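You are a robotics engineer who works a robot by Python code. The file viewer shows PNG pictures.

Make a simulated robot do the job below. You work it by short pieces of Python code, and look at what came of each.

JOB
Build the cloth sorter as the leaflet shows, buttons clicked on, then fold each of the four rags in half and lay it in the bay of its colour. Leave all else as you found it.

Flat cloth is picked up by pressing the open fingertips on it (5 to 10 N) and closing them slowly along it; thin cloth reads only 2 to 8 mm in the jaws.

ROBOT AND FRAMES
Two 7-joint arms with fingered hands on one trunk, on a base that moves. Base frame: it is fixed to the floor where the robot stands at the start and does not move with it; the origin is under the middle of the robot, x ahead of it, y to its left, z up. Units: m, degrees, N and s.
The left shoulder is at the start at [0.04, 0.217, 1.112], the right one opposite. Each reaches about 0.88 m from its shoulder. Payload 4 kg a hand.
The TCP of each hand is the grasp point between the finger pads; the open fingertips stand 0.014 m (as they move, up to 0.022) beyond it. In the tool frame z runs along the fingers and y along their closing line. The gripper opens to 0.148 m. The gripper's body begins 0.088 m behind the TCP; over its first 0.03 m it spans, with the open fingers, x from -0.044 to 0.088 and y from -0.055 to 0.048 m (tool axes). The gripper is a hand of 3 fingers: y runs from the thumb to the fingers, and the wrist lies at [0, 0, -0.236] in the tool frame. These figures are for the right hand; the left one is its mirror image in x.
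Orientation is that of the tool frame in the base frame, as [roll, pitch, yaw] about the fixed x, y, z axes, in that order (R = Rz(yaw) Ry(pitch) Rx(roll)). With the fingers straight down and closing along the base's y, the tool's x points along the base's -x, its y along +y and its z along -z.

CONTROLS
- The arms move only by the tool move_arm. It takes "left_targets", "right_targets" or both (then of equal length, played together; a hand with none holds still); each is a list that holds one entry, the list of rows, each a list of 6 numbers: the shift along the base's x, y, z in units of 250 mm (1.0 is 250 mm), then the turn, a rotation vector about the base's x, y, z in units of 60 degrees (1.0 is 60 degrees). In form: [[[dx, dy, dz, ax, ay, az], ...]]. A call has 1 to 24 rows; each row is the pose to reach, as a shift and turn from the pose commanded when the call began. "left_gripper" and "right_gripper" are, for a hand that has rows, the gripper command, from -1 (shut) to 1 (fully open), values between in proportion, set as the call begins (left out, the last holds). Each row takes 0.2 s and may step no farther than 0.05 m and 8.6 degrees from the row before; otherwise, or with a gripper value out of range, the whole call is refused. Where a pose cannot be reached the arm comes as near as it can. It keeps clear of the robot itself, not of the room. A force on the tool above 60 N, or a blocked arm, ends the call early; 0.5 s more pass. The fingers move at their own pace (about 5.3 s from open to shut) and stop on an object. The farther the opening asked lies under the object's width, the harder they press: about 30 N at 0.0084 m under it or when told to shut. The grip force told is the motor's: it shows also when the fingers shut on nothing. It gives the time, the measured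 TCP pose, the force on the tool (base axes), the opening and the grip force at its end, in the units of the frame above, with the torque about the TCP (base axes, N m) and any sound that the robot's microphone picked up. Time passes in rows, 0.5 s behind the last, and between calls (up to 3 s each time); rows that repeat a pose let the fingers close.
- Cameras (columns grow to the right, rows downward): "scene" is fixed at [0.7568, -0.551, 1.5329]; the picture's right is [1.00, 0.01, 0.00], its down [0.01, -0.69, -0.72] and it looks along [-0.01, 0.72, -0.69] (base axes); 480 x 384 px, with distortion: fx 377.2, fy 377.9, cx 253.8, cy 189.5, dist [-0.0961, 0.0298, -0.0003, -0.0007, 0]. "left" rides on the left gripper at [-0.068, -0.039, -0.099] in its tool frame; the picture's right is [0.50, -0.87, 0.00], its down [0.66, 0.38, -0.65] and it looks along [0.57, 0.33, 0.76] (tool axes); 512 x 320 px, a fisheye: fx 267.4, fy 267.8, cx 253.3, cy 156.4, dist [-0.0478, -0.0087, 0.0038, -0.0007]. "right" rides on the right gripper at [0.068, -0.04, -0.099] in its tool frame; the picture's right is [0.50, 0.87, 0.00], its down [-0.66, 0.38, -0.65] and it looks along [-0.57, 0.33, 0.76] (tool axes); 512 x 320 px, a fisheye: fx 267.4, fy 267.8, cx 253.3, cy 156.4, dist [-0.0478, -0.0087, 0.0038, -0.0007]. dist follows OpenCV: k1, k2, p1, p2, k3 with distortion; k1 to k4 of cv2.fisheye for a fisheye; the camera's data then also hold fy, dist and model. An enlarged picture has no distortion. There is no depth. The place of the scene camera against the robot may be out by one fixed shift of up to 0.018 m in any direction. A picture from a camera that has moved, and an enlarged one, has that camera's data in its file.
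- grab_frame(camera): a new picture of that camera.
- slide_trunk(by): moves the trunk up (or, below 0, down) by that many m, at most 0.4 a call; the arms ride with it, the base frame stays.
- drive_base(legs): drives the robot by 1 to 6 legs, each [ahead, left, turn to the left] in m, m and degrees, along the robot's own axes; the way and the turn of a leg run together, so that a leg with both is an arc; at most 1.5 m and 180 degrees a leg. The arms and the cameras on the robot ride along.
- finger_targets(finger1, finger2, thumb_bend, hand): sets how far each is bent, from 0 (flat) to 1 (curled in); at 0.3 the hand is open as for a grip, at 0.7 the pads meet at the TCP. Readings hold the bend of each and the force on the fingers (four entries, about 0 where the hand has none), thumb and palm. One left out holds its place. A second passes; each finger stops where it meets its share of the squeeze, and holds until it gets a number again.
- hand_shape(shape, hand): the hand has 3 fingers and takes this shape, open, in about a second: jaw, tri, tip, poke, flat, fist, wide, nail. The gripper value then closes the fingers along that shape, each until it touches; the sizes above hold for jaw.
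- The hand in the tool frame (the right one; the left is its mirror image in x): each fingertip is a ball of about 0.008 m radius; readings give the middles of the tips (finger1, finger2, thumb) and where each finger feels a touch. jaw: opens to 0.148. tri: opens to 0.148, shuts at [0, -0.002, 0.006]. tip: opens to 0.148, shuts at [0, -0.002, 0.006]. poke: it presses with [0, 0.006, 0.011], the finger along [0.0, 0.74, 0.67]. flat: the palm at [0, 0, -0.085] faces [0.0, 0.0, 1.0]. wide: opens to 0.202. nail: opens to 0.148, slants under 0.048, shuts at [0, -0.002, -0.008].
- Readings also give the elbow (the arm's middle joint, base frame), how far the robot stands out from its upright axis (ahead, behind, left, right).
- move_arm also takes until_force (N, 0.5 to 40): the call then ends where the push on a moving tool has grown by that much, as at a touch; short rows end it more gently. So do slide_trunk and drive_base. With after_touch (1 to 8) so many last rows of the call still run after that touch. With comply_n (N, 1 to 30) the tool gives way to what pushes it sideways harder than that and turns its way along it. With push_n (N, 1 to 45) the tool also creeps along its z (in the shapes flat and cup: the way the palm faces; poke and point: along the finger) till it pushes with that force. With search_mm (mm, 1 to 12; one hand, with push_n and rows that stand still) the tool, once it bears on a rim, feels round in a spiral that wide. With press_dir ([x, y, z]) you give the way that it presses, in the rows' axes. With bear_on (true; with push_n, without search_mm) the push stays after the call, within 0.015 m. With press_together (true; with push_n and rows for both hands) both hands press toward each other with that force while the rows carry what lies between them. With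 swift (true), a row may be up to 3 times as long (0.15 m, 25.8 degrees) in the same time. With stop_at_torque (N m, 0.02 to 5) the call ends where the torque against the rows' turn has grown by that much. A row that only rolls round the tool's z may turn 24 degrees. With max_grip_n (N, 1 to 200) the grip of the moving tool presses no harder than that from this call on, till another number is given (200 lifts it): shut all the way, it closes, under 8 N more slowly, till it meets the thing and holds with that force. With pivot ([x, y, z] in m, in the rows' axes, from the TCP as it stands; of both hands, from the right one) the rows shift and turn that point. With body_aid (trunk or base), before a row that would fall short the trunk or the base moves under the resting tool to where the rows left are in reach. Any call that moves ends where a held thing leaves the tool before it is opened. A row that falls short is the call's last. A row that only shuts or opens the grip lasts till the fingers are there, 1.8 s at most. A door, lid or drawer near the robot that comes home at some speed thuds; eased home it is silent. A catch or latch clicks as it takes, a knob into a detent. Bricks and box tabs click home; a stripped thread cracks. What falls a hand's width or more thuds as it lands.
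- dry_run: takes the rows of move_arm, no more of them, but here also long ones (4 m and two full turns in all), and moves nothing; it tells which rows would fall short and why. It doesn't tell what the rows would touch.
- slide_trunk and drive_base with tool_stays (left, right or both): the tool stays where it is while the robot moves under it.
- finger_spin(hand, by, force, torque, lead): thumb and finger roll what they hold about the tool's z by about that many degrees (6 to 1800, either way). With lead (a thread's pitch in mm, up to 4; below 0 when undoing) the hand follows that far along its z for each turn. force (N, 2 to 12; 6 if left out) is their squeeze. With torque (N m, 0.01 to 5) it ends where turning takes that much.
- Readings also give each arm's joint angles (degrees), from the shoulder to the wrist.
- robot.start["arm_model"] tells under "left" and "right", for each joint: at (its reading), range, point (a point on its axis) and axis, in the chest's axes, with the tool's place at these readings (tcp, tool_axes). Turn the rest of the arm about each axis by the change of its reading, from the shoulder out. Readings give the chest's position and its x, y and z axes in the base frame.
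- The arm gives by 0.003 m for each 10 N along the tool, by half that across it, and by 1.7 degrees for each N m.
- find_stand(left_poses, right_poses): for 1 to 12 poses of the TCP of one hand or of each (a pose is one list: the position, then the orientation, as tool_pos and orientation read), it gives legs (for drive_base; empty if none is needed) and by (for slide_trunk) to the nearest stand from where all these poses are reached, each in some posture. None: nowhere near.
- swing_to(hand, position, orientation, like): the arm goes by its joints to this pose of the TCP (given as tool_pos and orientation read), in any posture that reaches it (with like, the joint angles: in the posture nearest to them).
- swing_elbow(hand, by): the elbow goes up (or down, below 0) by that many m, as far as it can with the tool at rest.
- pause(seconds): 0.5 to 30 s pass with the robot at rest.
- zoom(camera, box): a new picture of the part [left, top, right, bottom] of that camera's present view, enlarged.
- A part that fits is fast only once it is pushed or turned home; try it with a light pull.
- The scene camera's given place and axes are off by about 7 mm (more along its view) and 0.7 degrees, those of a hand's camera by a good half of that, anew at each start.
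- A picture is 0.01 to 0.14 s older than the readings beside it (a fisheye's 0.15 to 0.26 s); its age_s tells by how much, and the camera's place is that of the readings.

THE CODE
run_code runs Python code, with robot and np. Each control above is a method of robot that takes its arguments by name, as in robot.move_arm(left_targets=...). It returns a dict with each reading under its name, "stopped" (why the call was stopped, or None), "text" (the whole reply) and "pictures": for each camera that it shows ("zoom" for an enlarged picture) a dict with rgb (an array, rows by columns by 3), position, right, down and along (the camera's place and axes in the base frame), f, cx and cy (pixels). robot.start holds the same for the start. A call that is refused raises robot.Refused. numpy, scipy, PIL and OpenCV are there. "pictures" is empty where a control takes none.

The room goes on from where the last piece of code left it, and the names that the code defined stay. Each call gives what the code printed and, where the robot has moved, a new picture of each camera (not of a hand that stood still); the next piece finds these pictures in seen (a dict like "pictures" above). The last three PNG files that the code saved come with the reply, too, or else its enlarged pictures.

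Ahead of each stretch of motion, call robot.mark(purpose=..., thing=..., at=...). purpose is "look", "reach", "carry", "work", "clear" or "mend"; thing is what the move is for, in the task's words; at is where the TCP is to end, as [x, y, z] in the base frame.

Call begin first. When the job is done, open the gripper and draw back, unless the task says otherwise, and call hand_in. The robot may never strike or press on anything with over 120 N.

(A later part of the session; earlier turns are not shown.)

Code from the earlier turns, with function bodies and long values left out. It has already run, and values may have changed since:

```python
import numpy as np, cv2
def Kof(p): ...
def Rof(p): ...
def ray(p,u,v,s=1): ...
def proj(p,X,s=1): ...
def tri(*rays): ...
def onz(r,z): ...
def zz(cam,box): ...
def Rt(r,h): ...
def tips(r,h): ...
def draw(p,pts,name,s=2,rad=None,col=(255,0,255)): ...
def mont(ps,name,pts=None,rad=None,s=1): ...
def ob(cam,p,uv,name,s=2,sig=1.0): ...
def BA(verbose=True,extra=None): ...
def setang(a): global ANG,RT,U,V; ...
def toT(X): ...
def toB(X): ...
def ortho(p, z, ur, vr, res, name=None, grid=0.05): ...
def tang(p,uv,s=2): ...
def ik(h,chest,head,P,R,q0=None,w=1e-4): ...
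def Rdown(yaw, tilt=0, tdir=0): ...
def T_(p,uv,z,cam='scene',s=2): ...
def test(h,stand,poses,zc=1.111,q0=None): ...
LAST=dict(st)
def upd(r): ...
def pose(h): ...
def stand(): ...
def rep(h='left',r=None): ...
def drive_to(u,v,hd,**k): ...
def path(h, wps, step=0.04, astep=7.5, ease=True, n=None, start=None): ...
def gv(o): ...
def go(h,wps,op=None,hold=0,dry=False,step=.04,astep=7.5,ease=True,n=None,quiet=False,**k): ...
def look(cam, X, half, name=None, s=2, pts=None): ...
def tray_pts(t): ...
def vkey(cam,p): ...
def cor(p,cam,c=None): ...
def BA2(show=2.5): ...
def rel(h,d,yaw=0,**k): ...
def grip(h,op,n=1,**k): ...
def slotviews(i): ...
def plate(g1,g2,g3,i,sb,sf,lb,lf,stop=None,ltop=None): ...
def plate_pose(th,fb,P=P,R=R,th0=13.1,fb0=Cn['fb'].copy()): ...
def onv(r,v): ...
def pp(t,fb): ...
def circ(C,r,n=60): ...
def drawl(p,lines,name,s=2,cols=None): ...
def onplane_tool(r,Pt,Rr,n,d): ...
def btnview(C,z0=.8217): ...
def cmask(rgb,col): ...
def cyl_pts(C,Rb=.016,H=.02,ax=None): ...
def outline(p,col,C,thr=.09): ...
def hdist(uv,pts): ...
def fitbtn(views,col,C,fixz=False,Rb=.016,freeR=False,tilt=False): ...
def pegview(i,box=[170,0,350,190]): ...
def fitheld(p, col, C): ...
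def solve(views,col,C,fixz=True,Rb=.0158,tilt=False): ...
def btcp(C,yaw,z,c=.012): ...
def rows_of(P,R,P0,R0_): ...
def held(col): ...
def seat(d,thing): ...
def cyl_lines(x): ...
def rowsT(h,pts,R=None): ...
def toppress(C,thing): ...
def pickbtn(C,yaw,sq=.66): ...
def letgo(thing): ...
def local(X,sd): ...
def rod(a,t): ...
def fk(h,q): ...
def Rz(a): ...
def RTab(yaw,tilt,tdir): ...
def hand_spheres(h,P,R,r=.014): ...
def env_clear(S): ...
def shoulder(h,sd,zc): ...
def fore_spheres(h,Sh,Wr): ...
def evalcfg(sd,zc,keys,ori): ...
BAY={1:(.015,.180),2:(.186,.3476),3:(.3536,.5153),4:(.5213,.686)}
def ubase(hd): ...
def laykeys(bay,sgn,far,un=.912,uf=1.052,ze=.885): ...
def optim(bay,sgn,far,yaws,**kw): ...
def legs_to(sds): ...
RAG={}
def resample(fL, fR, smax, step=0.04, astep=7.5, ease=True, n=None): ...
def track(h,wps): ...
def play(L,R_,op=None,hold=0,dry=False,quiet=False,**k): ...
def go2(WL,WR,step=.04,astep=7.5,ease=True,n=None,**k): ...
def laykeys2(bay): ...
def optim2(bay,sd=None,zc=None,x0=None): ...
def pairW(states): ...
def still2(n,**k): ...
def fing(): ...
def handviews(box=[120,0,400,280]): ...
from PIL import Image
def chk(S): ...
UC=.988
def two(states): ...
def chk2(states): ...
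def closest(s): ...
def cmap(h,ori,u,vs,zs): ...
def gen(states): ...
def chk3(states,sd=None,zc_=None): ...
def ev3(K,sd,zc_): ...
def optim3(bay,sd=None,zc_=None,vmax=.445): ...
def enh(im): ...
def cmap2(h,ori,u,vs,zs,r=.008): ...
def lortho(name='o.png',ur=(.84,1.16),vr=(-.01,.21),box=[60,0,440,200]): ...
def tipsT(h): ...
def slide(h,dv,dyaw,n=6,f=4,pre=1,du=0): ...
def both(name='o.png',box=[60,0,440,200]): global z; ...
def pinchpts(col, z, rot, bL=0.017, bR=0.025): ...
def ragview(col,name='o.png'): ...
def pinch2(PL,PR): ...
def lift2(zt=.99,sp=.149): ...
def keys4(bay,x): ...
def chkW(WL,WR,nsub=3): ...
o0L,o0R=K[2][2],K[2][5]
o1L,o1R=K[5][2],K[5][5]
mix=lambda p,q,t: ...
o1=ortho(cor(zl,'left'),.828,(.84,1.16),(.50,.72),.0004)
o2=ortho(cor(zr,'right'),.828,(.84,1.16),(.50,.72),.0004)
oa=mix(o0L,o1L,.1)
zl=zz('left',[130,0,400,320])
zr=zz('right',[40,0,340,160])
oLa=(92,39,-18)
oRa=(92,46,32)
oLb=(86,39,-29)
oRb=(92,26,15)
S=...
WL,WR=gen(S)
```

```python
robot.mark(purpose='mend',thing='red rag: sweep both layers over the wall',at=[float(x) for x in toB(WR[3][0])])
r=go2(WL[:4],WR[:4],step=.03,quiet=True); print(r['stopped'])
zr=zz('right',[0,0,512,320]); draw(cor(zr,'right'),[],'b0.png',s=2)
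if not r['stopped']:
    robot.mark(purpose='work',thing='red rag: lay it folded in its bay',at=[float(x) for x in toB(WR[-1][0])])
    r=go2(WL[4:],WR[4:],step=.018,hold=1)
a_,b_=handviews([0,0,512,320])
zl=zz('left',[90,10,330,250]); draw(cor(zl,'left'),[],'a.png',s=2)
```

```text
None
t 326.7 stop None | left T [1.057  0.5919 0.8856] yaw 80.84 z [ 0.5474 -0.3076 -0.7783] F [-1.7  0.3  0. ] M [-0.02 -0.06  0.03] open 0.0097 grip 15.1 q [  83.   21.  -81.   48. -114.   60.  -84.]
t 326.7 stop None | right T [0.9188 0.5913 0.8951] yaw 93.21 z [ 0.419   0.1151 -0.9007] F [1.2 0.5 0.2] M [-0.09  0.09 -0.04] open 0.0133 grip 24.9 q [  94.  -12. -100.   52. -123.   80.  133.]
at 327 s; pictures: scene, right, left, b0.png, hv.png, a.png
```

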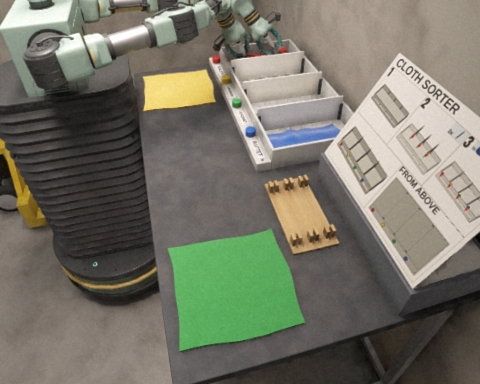

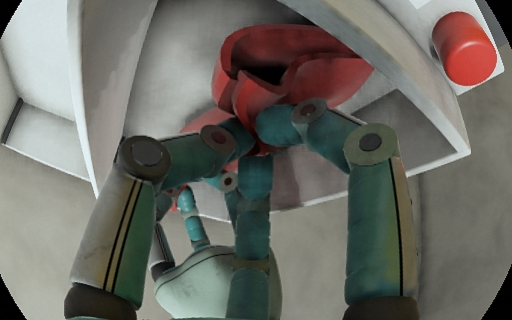

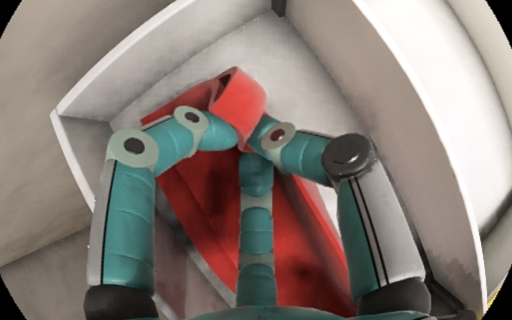

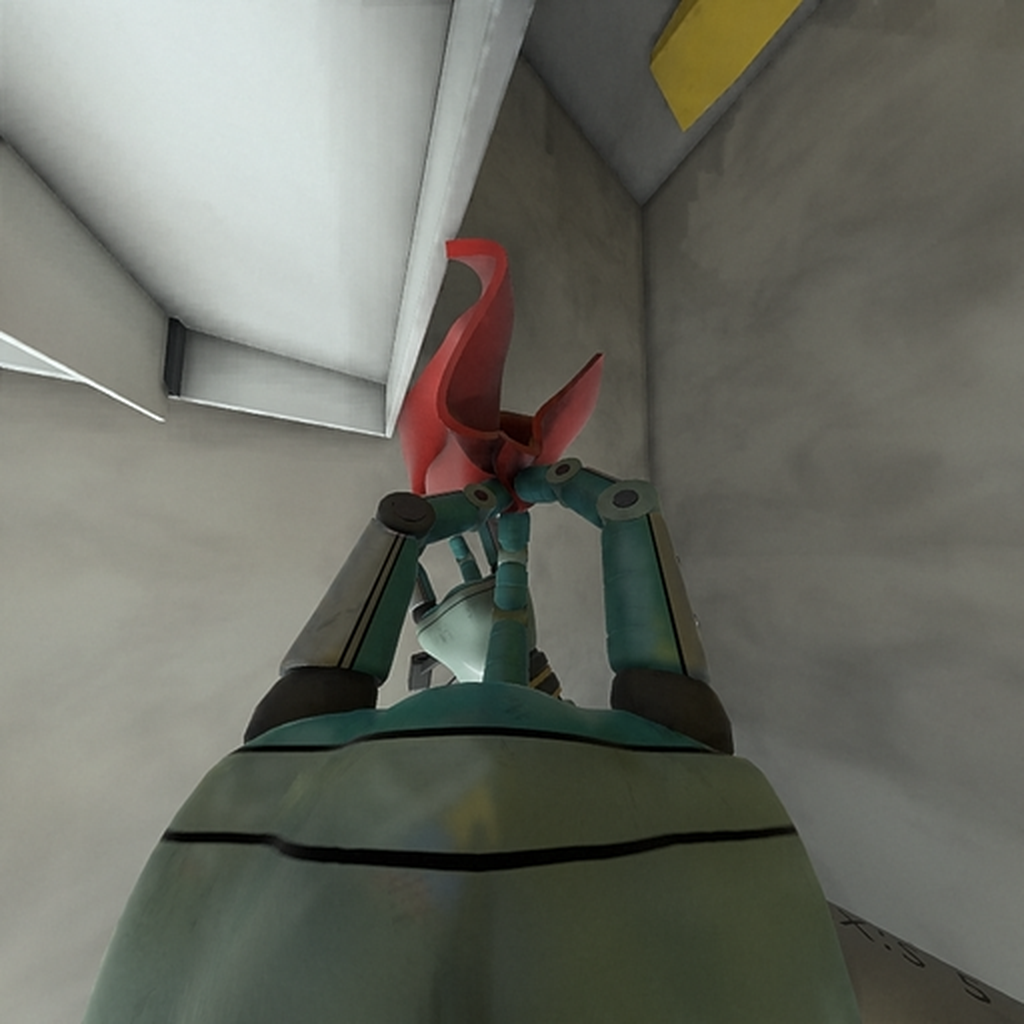

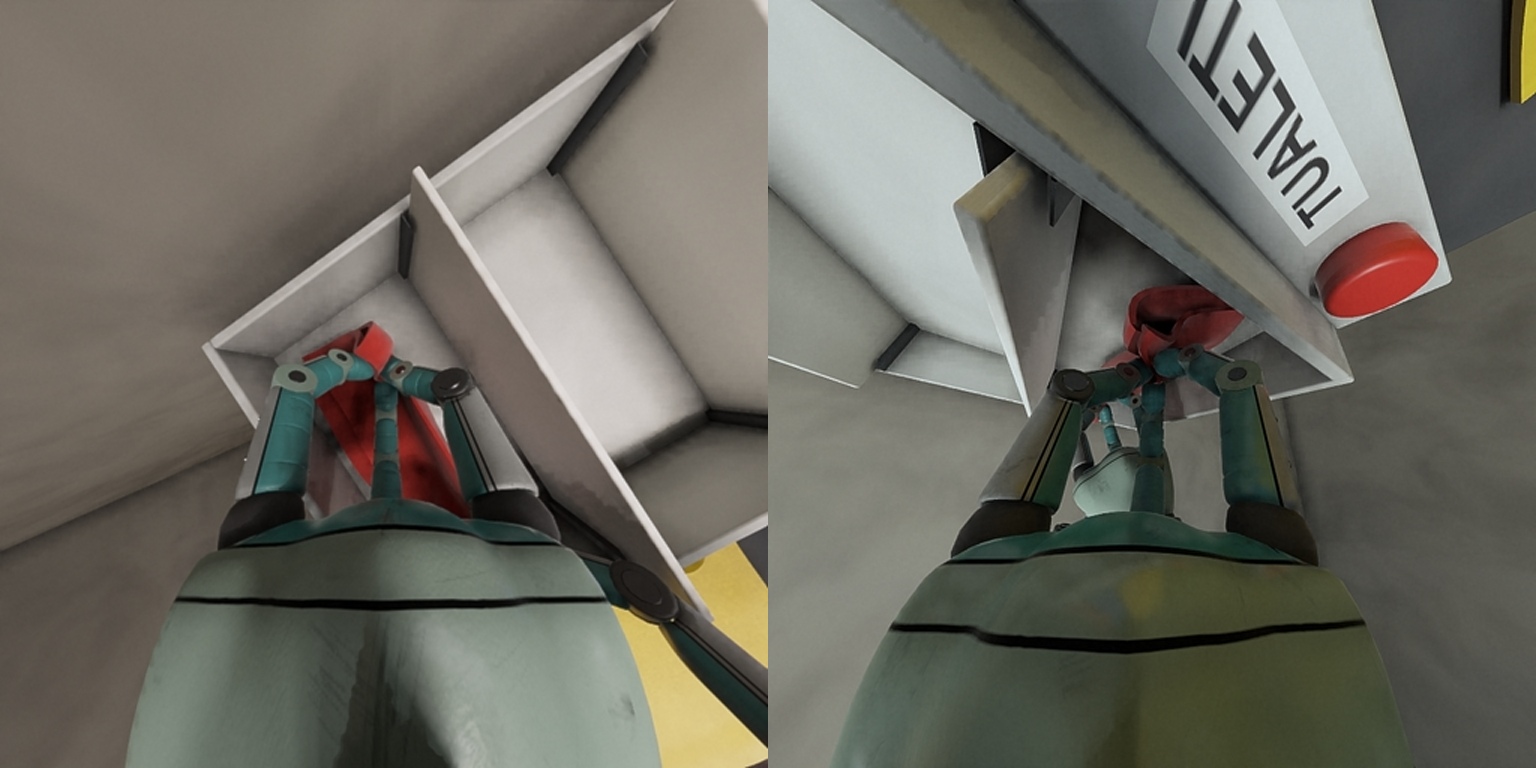

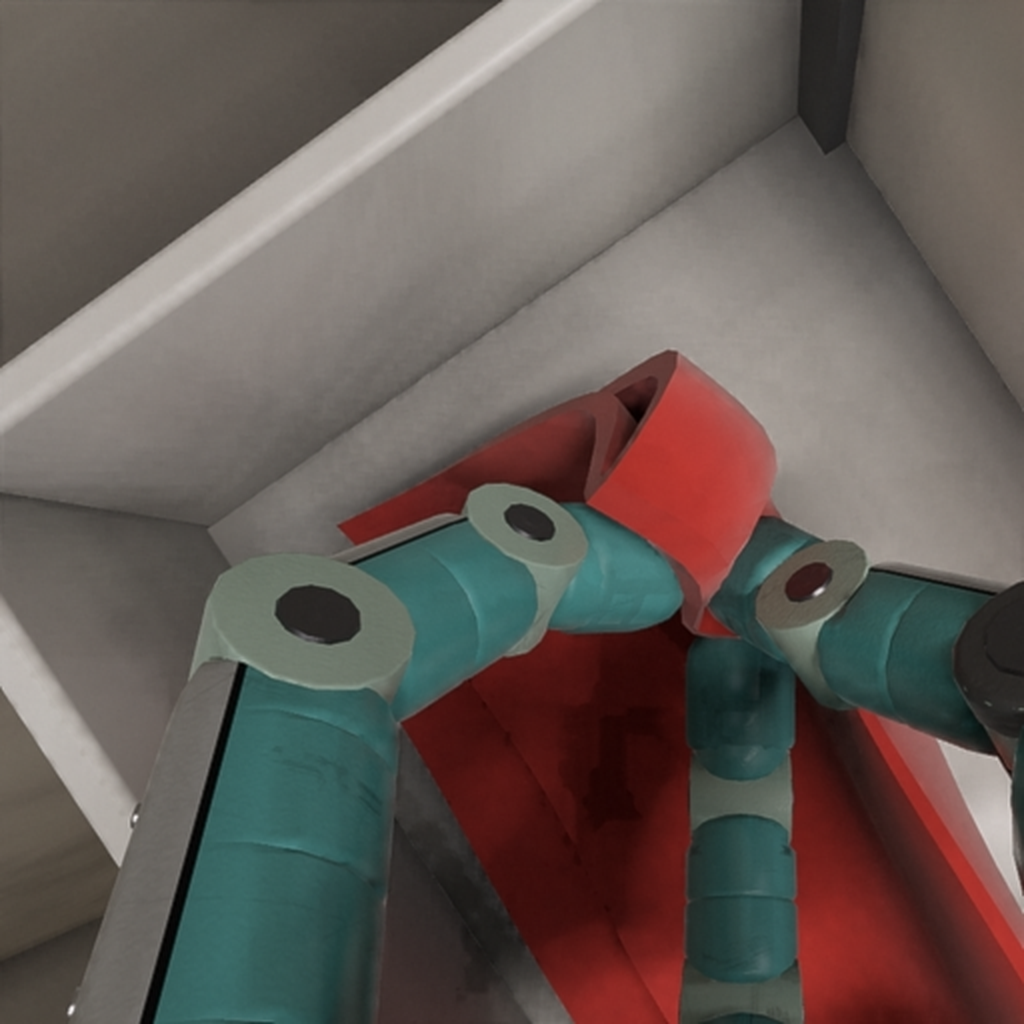

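```python
zr=zz('right',[200,0,400,150]); im=zr['rgb'].astype(float); im=np.clip((im/255)**.6*255,0,255).astype(np.uint8)
Image.fromarray(cv2.resize(im,None,fx=2,fy=2,interpolation=cv2.INTER_CUBIC)).save('b.png')
zl=zz('left',[90,40,390,320]); o1=ortho(cor(zl,'left'),.831,(.84,1.16),(.50,.72),.0004); o1=np.clip((o1/255.)**.7*255,0,255).astype(np.uint8)
o2=ortho(cor(zr,'right'),.831,(.84,1.16),(.50,.72),.0004); o2=np.clip((o2/255.)**.6*255,0,255).astype(np.uint8)
Image.fromarray(np.hstack([o1,o2])).save('o.png')
```

```text
at 327 s; pictures: b.png, o.png
```

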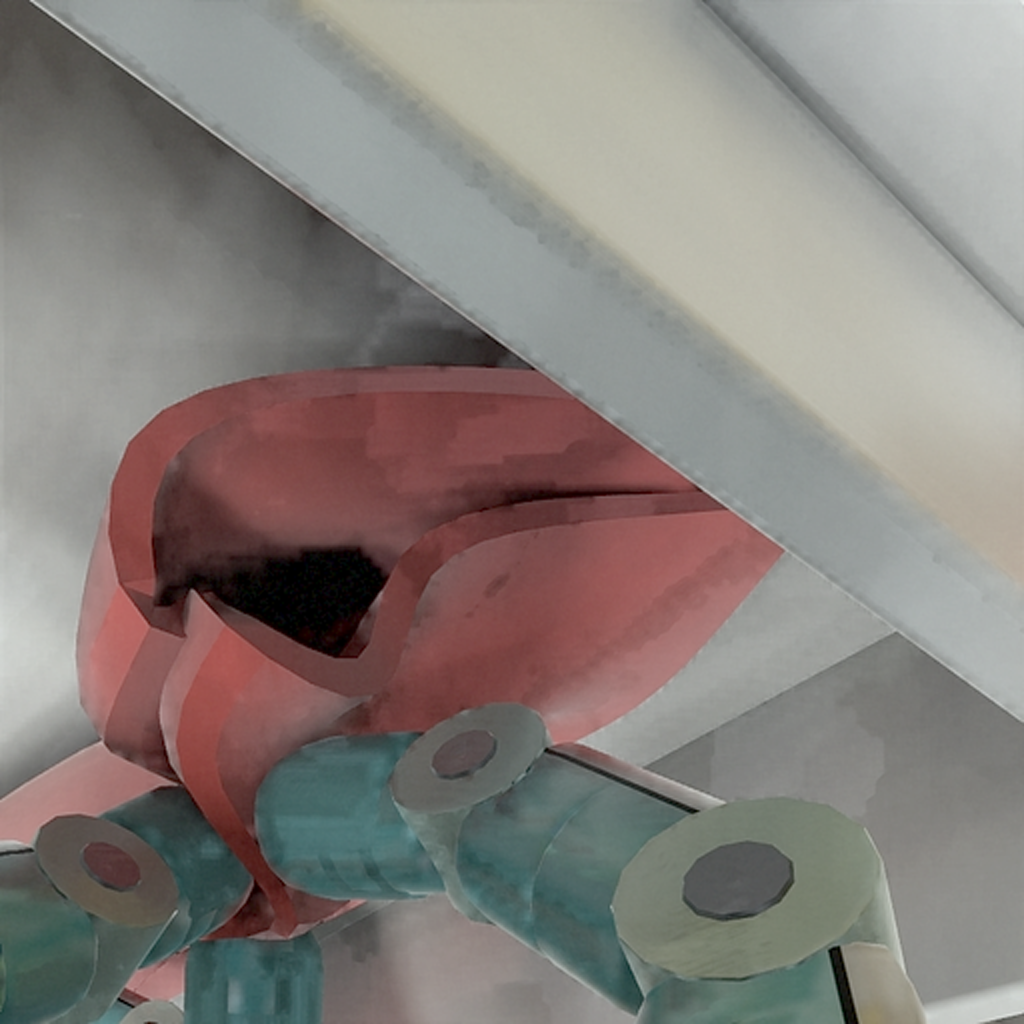

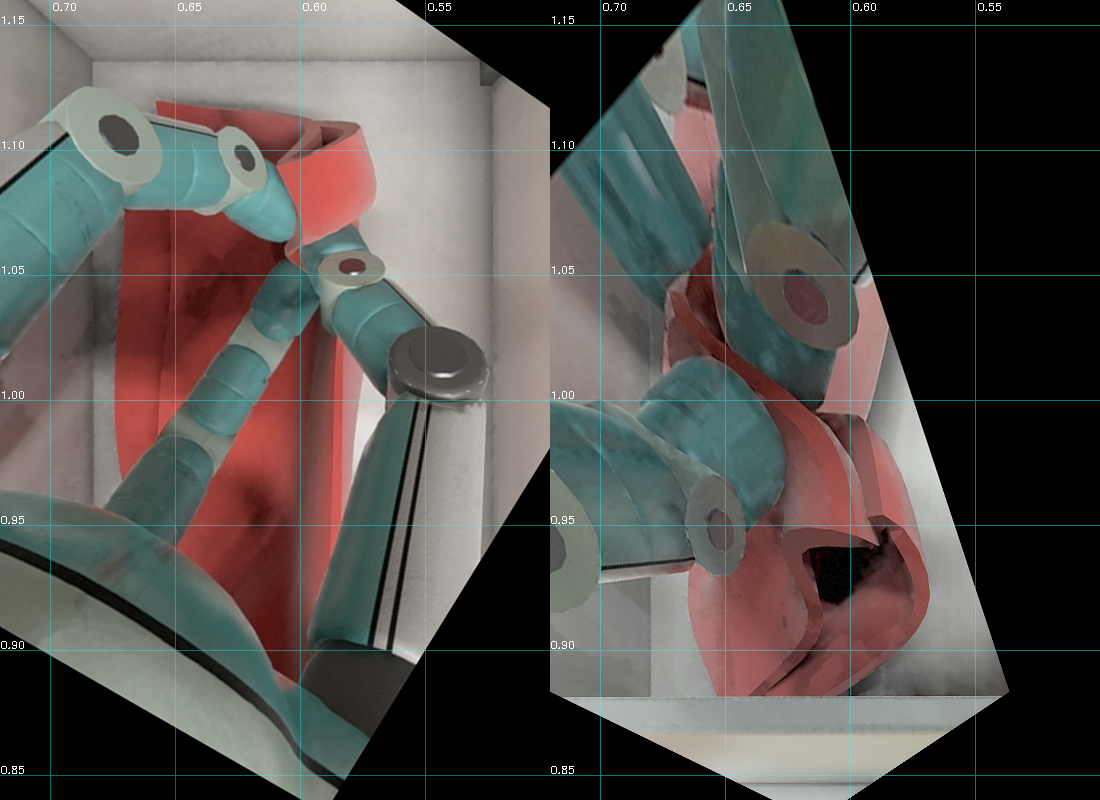

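```python
robot.mark(purpose='clear',thing='red rag',at=[float(x) for x in toB([1.04,.63,1.05])])
r=still2(5,left_gripper=gv(.04),right_gripper=gv(.036))
a_,b_=handviews([0,0,512,320])
WL=[(np.array([1.056,.602,.94]),Rdown(*oLb)),(np.array([1.04,.63,1.05]),Rdown(91,40,-25))]; WR=[(np.array([.912,.601,.95]),Rdown(*oRb)),(np.array([.895,.615,1.06]),Rdown(86,30,30))]
chkW(WL,WR)
```

```text
t 328.4 stop None | left T [1.057  0.5919 0.8858] yaw 80.90 z [ 0.5477 -0.3059 -0.7788] F [-0.8  0.1 -0.3] M [-0.03 -0.11  0.05] open 0.0398 grip 0.1 q [  83.   21.  -81.   48. -114.   60.  -83.]
t 328.4 stop None | right T [0.9187 0.5914 0.8953] yaw 93.21 z [ 0.419   0.1151 -0.9007] F [0.1 0.3 0.6] M [-0.07  0.06 -0.01] open 0.0373 grip 0.0 q [  94.  -12. -100.   52. -123.   80.  133.]
[[0.615 0.611 0.014 0.059 0.055]
 [0.604 0.603 0.02  0.144 0.15 ]]
at 328 s; pictures: scene, right, left, hv.png
```

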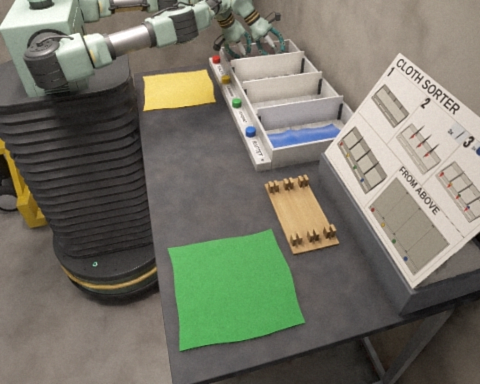

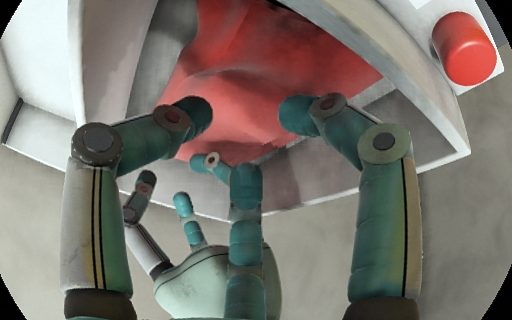

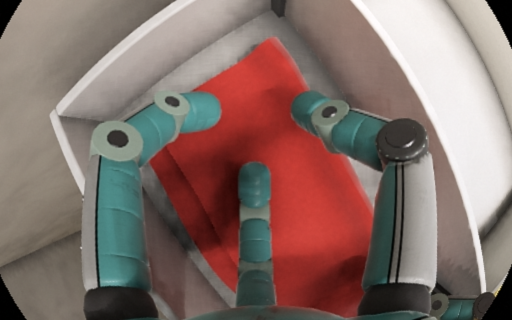

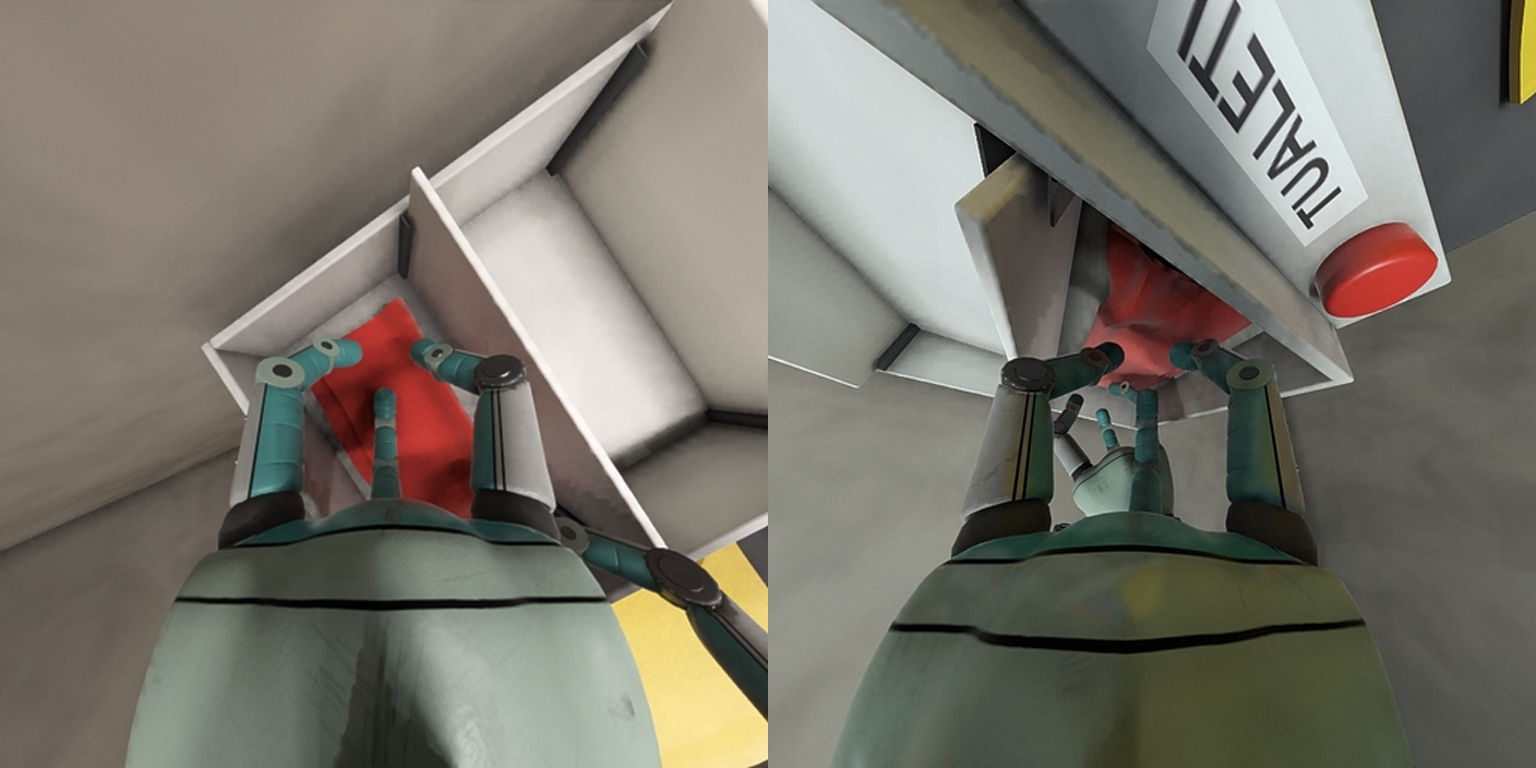

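```python
r=go2(WL,WR,step=.04,hold=0)
def bayview(bay,name='o.png',lbox=[130,20,430,320],rbox=[30,0,400,40],g=.8):
    a,b=BAY[bay]; vr=(a-.025,b+.03)
    zl=zz('left',lbox); zr=zz('right',rbox)
    ims=[ortho(cor(p,c),.832,(.84,1.15),vr,.00035) for p,c in ((zl,'left'),(zr,'right'))]
    im=np.clip((np.hstack(ims)/255.)**g*255,0,255).astype(np.uint8); Image.fromarray(im).save(name); return zl,zr
zl,zr=bayview(4); draw(cor(zl,'left'),[],'a.png',s=2); draw(cor(zr,'right'),[],'b.png',s=2)
```

```text
t 330.2 stop None | left T [1.0406 0.6301 1.05  ] yaw 85.35 z [ 0.5803 -0.2714 -0.7679] F [-0.8 -0.7 -0.7] M [ 0.07 -0.17  0.1 ] open 0.0398 grip 0.0 q [  99.   27.  -84.   55. -113.   75.  -81.]
t 330.2 stop None | right T [0.8948 0.6151 1.06  ] yaw 89.64 z [ 0.4365  0.2473 -0.865 ] F [-0.   0.2  0.4] M [-0.05  0.   -0.02] open 0.0373 grip 0.0 q [ 108.   -9.  -90.   56. -117.   87.  136.]
at 330 s; pictures: scene, right, left, o.png, a.png, b.png
```

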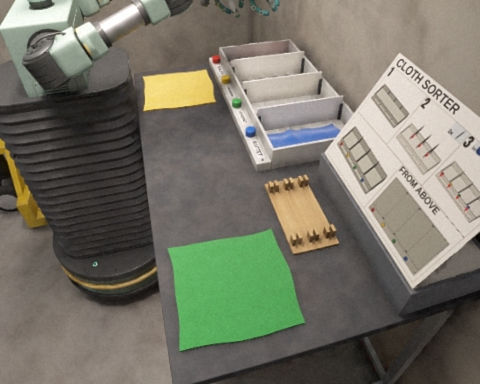

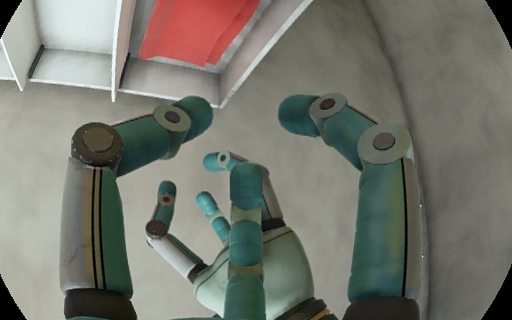

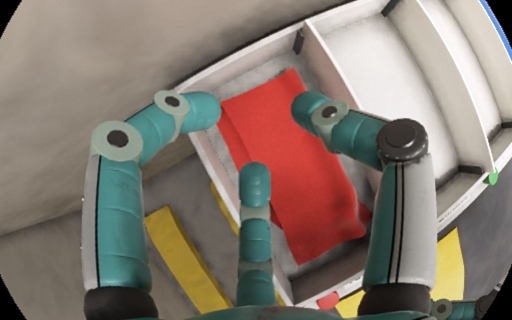

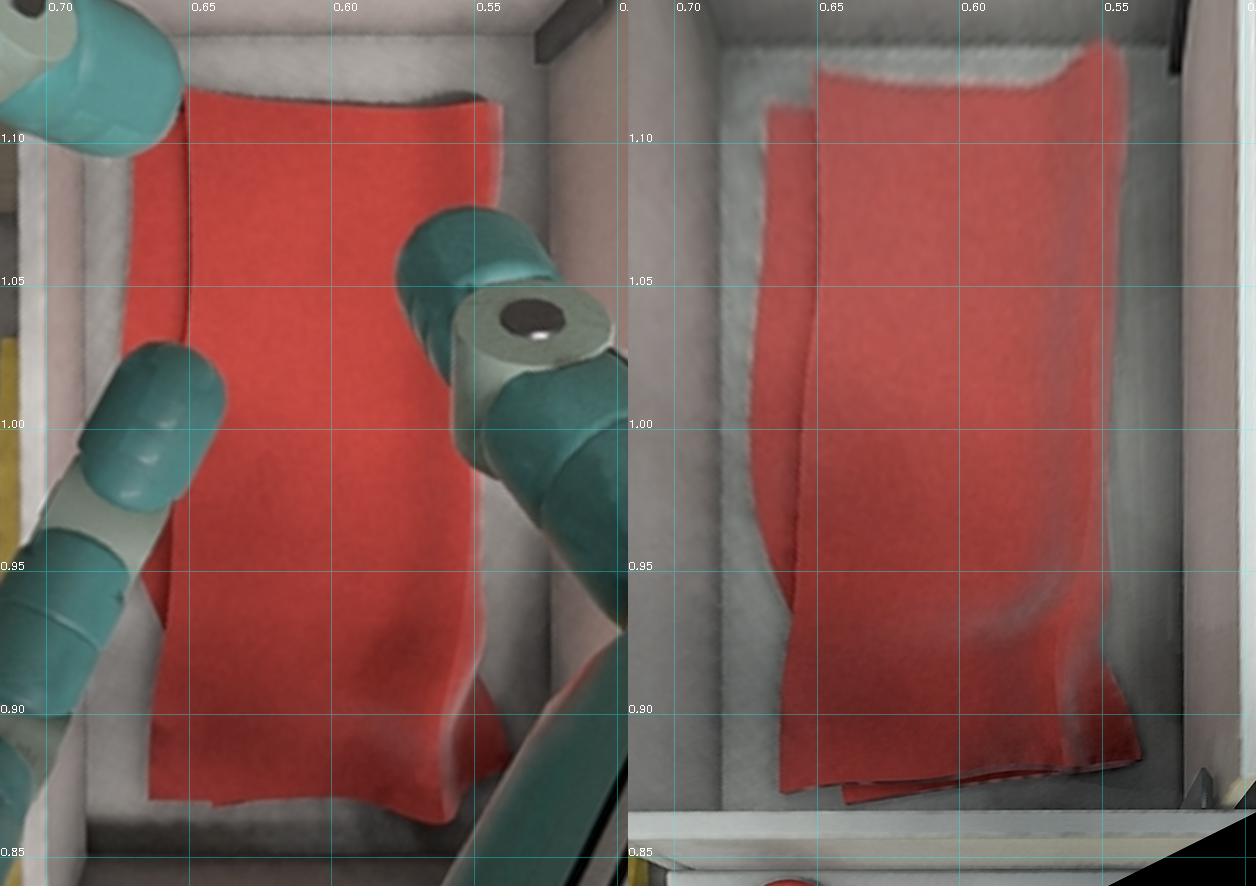

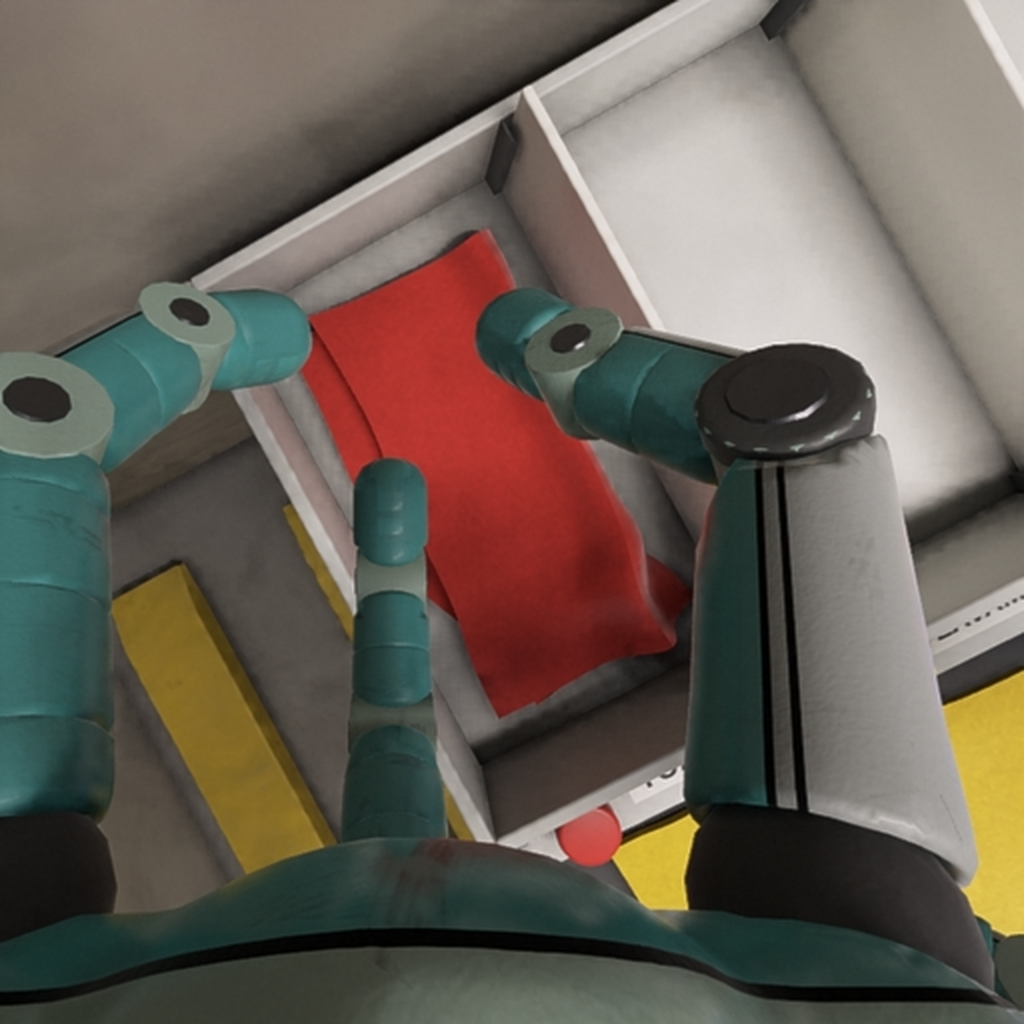

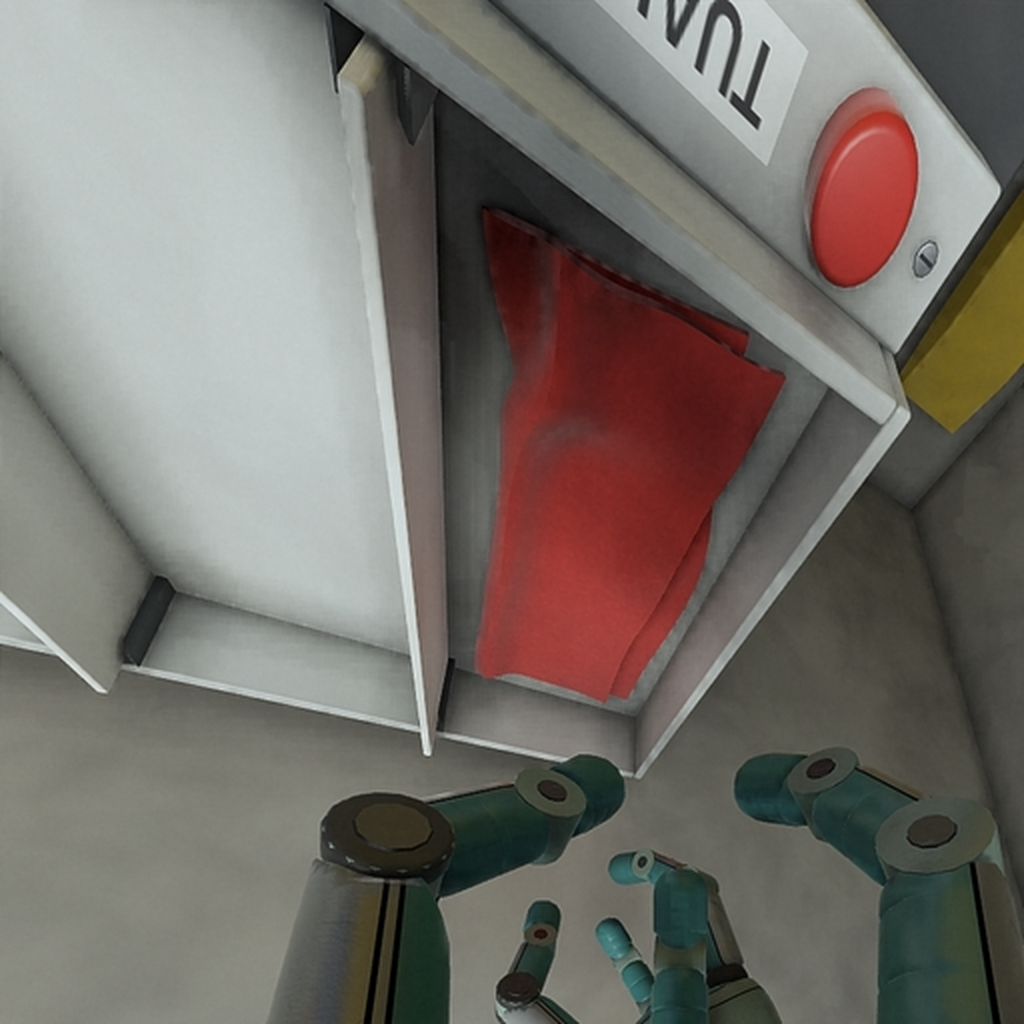

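```python
z=look('scene',[.645,.527,.826],45); ortho(cor(z,'scene'),.826,(.49,.80),(.37,.69),.0004,'o.png')
SP=.145
Oa=optim3(3,stand(),LAST['chest position'][2]); Ob=optim3(3,[ubase(-14),.44,-14],1.111)
```

```text
bay 3 cost 4.9 stand [ 0.27   0.447 -0.2  ] zc 1.111 [ -1.  43. -35.  -2.  28.  14.   1.  49. -39. -11.  32.   5.]
[[0.628 0.602 0.022 0.125 0.127]
 [0.62  0.59  0.022 0.074 0.073]
 [0.62  0.568 0.022 0.042 0.047]
 [0.62  0.541 0.024 0.013 0.022]
 [0.624 0.526 0.023 0.012 0.025]
 [0.629 0.517 0.021 0.012 0.012]]
bay 3 cost 2.8 stand [  0.247   0.44  -14.   ] zc 1.111 [ -1.  30. -19.   0.  39.  22. -10.  34. -32.   0.  22.  15.]
[[0.628 0.628 0.032 0.128 0.126]
 [0.618 0.619 0.032 0.077 0.073]
 [0.618 0.606 0.03  0.044 0.047]
 [0.62  0.608 0.028 0.02  0.024]
 [0.623 0.619 0.024 0.016 0.026]
 [0.628 0.625 0.022 0.029 0.012]]
at 330 s; pictures: o.png
```

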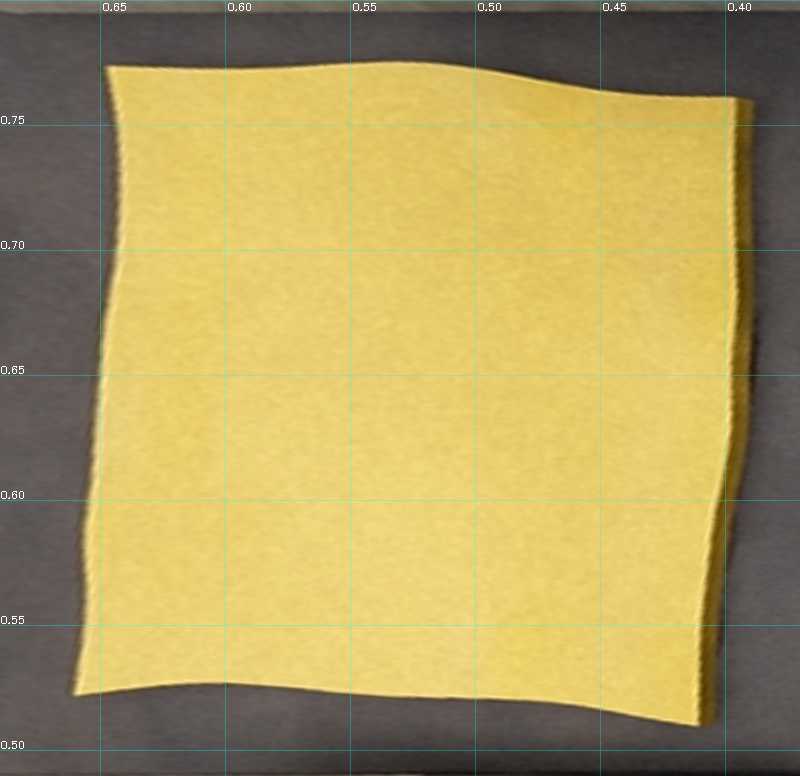

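```python
RAG['Y']=(np.array([.645,.5255]),RAG['Y'][1])
PL=np.array([.6305,.602,.852]); PR=np.array([.607,.449,.852]); Y=175.5
SP=.153; ORI={'left':(91,40,-25),'right':(86,30,30)}
S=[([.85,.595,1.045],22,.72),([.73,.555,1.0],55,.35),([.645,.53,.93],78,.08)]
WL,WR=pairW(S); WL+=[(np.r_[PL[:2],.878],Rdown(Y)),(PL,Rdown(Y))]; WR+=[(np.r_[PR[:2],.878],Rdown(Y)),(PR,Rdown(Y))]
chkW(WL,WR); r=go2(WL,WR,dry=True)
if 'every row is in reach' in r['text']:
    robot.mark(purpose='reach',thing='yellow rag',at=[float(x) for x in toB(PL)])
    r=go2(WL,WR,op=.06,hold=1)
    a_=zz('left',[0,0,512,320]); b_=zz('right',[0,0,512,320]); ragview('Y'); print(tipsT('left').round(3),tipsT('right').round(3))
```

```text
[[0.519 0.515 0.034 0.145 0.136]
 [0.426 0.437 0.047 0.112 0.152]
 [0.347 0.387 0.044 0.127 0.15 ]
 [0.326 0.369 0.046 0.125 0.144]
 [0.326 0.37  0.046 0.115 0.137]]
16 rows: ['every row is in reach']
t 334.7 stop None | left T [0.63   0.6025 0.8519] yaw 175.50 z [ 0.0001  0.0017 -1.    ] F [ 0.9  0.1 -0.1] M [-0.    0.14  0.01] open 0.0594 grip 0.2 q [  83.   41.  -86.  133. -132.  114.   50.]
t 334.7 stop None | right T [0.6072 0.4495 0.8522] yaw 175.60 z [-0.0036 -0.0015 -1.    ] F [-0.1  0.3  0.5] M [-0.04 -0.05  0.01] open 0.0607 grip 0.2 q [ 100.   11. -105.  123. -114.   88.   89.]
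[[0.613 0.637 0.846]
 [0.609 0.571 0.846]
 [0.667 0.6   0.846]] [[0.586 0.418 0.846]
 [0.591 0.483 0.846]
 [0.646 0.446 0.845]]
at 335 s; pictures: scene, right, left, o.png
```

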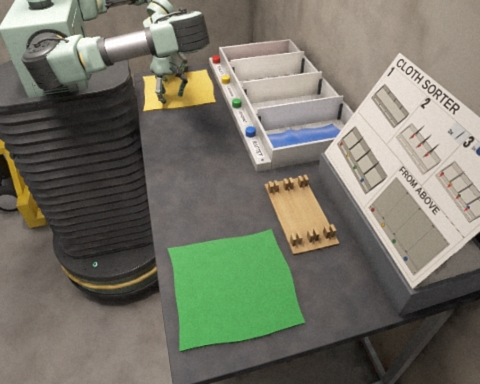

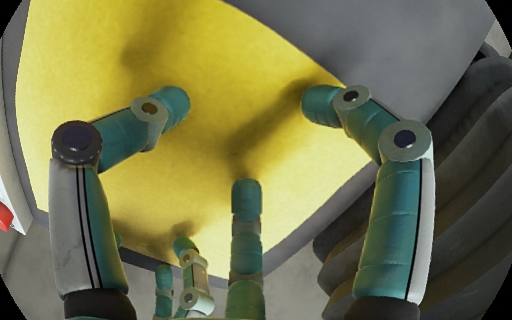

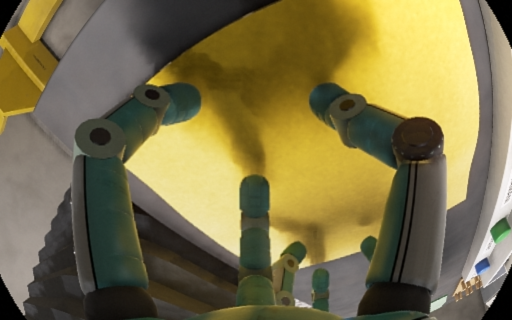

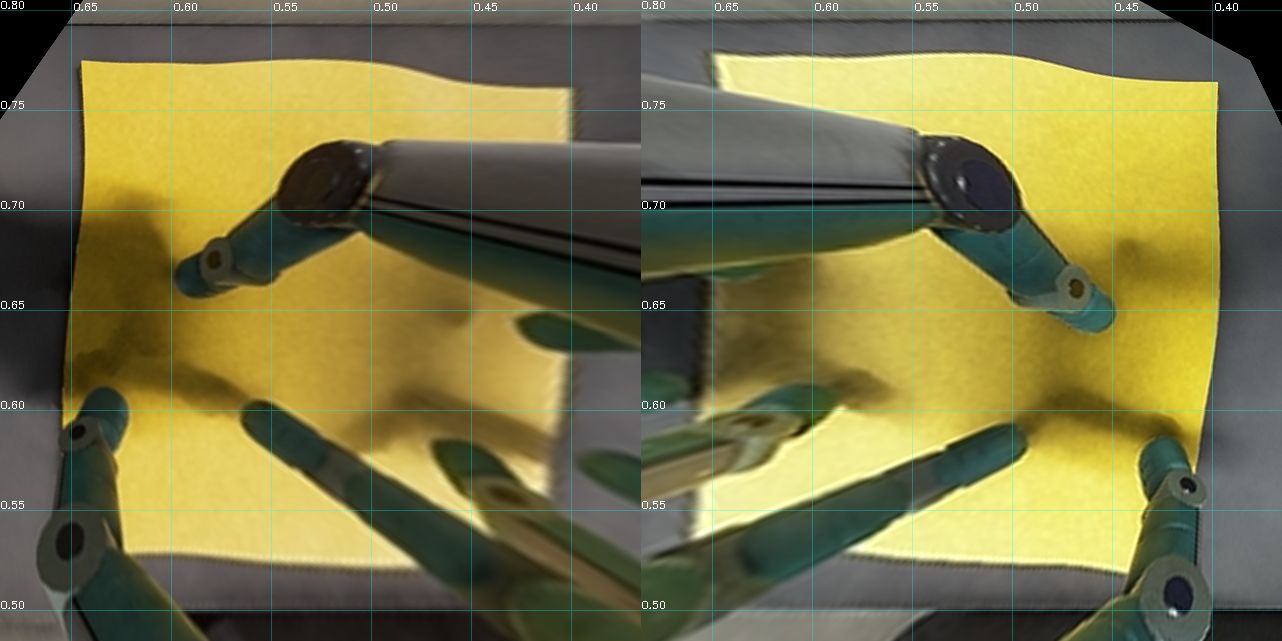

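```python
def pinch2(PL,PR,inw=.003):
    zs=(.849,.846,.843,.843,.843,.843)
    r=upd(robot.move_arm(left_targets=[rowsT('left',[np.r_[PL[:2],z_] for z_ in zs])],right_targets=[rowsT('right',[np.r_[PR[:2],z_] for z_ in zs])],push_n=7)); rep('left',r); rep('right',r)
    e=np.r_[(PL-PR)[:2],0]; e/=np.linalg.norm(e)
    rw=lambda s:[[list(toB(s*e*inw*min(1,(i+1)/8))/.25)+[0,0,0] for i in range(12)]]
    r=upd(robot.move_arm(left_targets=rw(-1),right_targets=rw(1),push_n=7,left_gripper=-1,right_gripper=-1,max_grip_n=20)); rep('left',r); rep('right',r); return r
def lift2(zt=1.0,shrink=.002):
    global SP
    (A,RA),(B,RB)=pose('left'),pose('right'); A,B=toT(A),toT(B); c=(A+B)/2; d=np.linalg.norm(A-B); e=(A-B)/d; SP=d-shrink
    WL=[(np.r_[(c+e*s/2)[:2],z_],RA) for s,z_ in ((d-shrink/2,.87),(SP,zt))]; WR=[(np.r_[(c-e*s/2)[:2],z_],RB) for s,z_ in ((d-shrink/2,.87),(SP,zt))]
    return go2(WL,WR,step=.03)
PL=np.array([.6315,.604,0]); PR=np.array([.609,.450,0])
r=pinch2(PL,PR)
if min(LAST['left_opening'],LAST['right_opening'])>.009:
    robot.mark(purpose='work',thing='yellow rag: lift it by its fold line',at=[float(x) for x in toB(np.r_[PL[:2],1.0])])
    r=lift2(1.0); print(SP)
a_,b_=handviews([0,0,512,320]); z=look('scene',[.62,.52,.92],50,'z.png')
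```

```text
t 336.5 stop None | left T [0.6315 0.6037 0.8378] yaw 175.50 z [ 0.0001  0.0017 -1.    ] F [-0.3  1.1  9.2] M [-0.12  0.14  0.03] open 0.0601 grip 0.0 q [  81.   42.  -87.  132. -134.  113.   50.]
t 336.5 stop None | right T [0.6089 0.4497 0.8374] yaw 175.60 z [-0.0035  0.0003 -1.    ] F [ 0.1 -0.3  9.8] M [-0.12  0.05 -0.01] open 0.0594 grip 0.1 q [  98.   11. -106.  122. -116.   87.   89.]
t 338.9 stop stopped in row 1 (right hand): the held thing left the tool; the commanded pose is now the measured one | left T [0.632  0.6036 0.8375] yaw 175.50 z [ 0.0003  0.0035 -1.    ] F [ 0.4  0.2 -0.3] M [-0.04  0.07  0.01] open 0.0202 grip 19.8 q [  82.   41.  -87.  132. -134.  113.   50.]
   > stopped in row 1 (right hand): the held thing left the tool; the commanded pose is now the measured one
t 338.9 stop stopped in row 1 (right hand): the held thing left the tool; the commanded pose is now the measured one | right T [0.6093 0.4506 0.8372] yaw 175.60 z [-0.0017  0.0001 -1.    ] F [ 2.  -0.3  7.1] M [-0.12 -0.1   0.  ] open 0.0095 grip 0.2 q [  98.   10. -106.  122. -116.   87.   89.]
   > stopped in row 1 (right hand): the held thing left the tool; the commanded pose is now the measured one
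t 341.1 stop None | left T [0.6317 0.6027 1.0006] yaw 175.50 z [ 0.0001  0.0017 -1.    ] F [ 0.2  0.2 -0.7] M [-0.03 -0.01  0.  ] open 0.0 grip 2.5 q [ 101.   40.  -77.  128. -115.  126.   42.]
t 341.1 stop None | right T [0.6087 0.4514 0.9988] yaw 175.60 z [-0.0052  0.0004 -1.    ] F [0.2 0.7 0.1] M [-0.09  0.02 -0.01] open 0.0059 grip 0.2 q [115.  13. -92. 118. -97.  99.  76.]
0.15267288062229917
at 341 s; pictures: scene, right, left, hv.png, z.png
```

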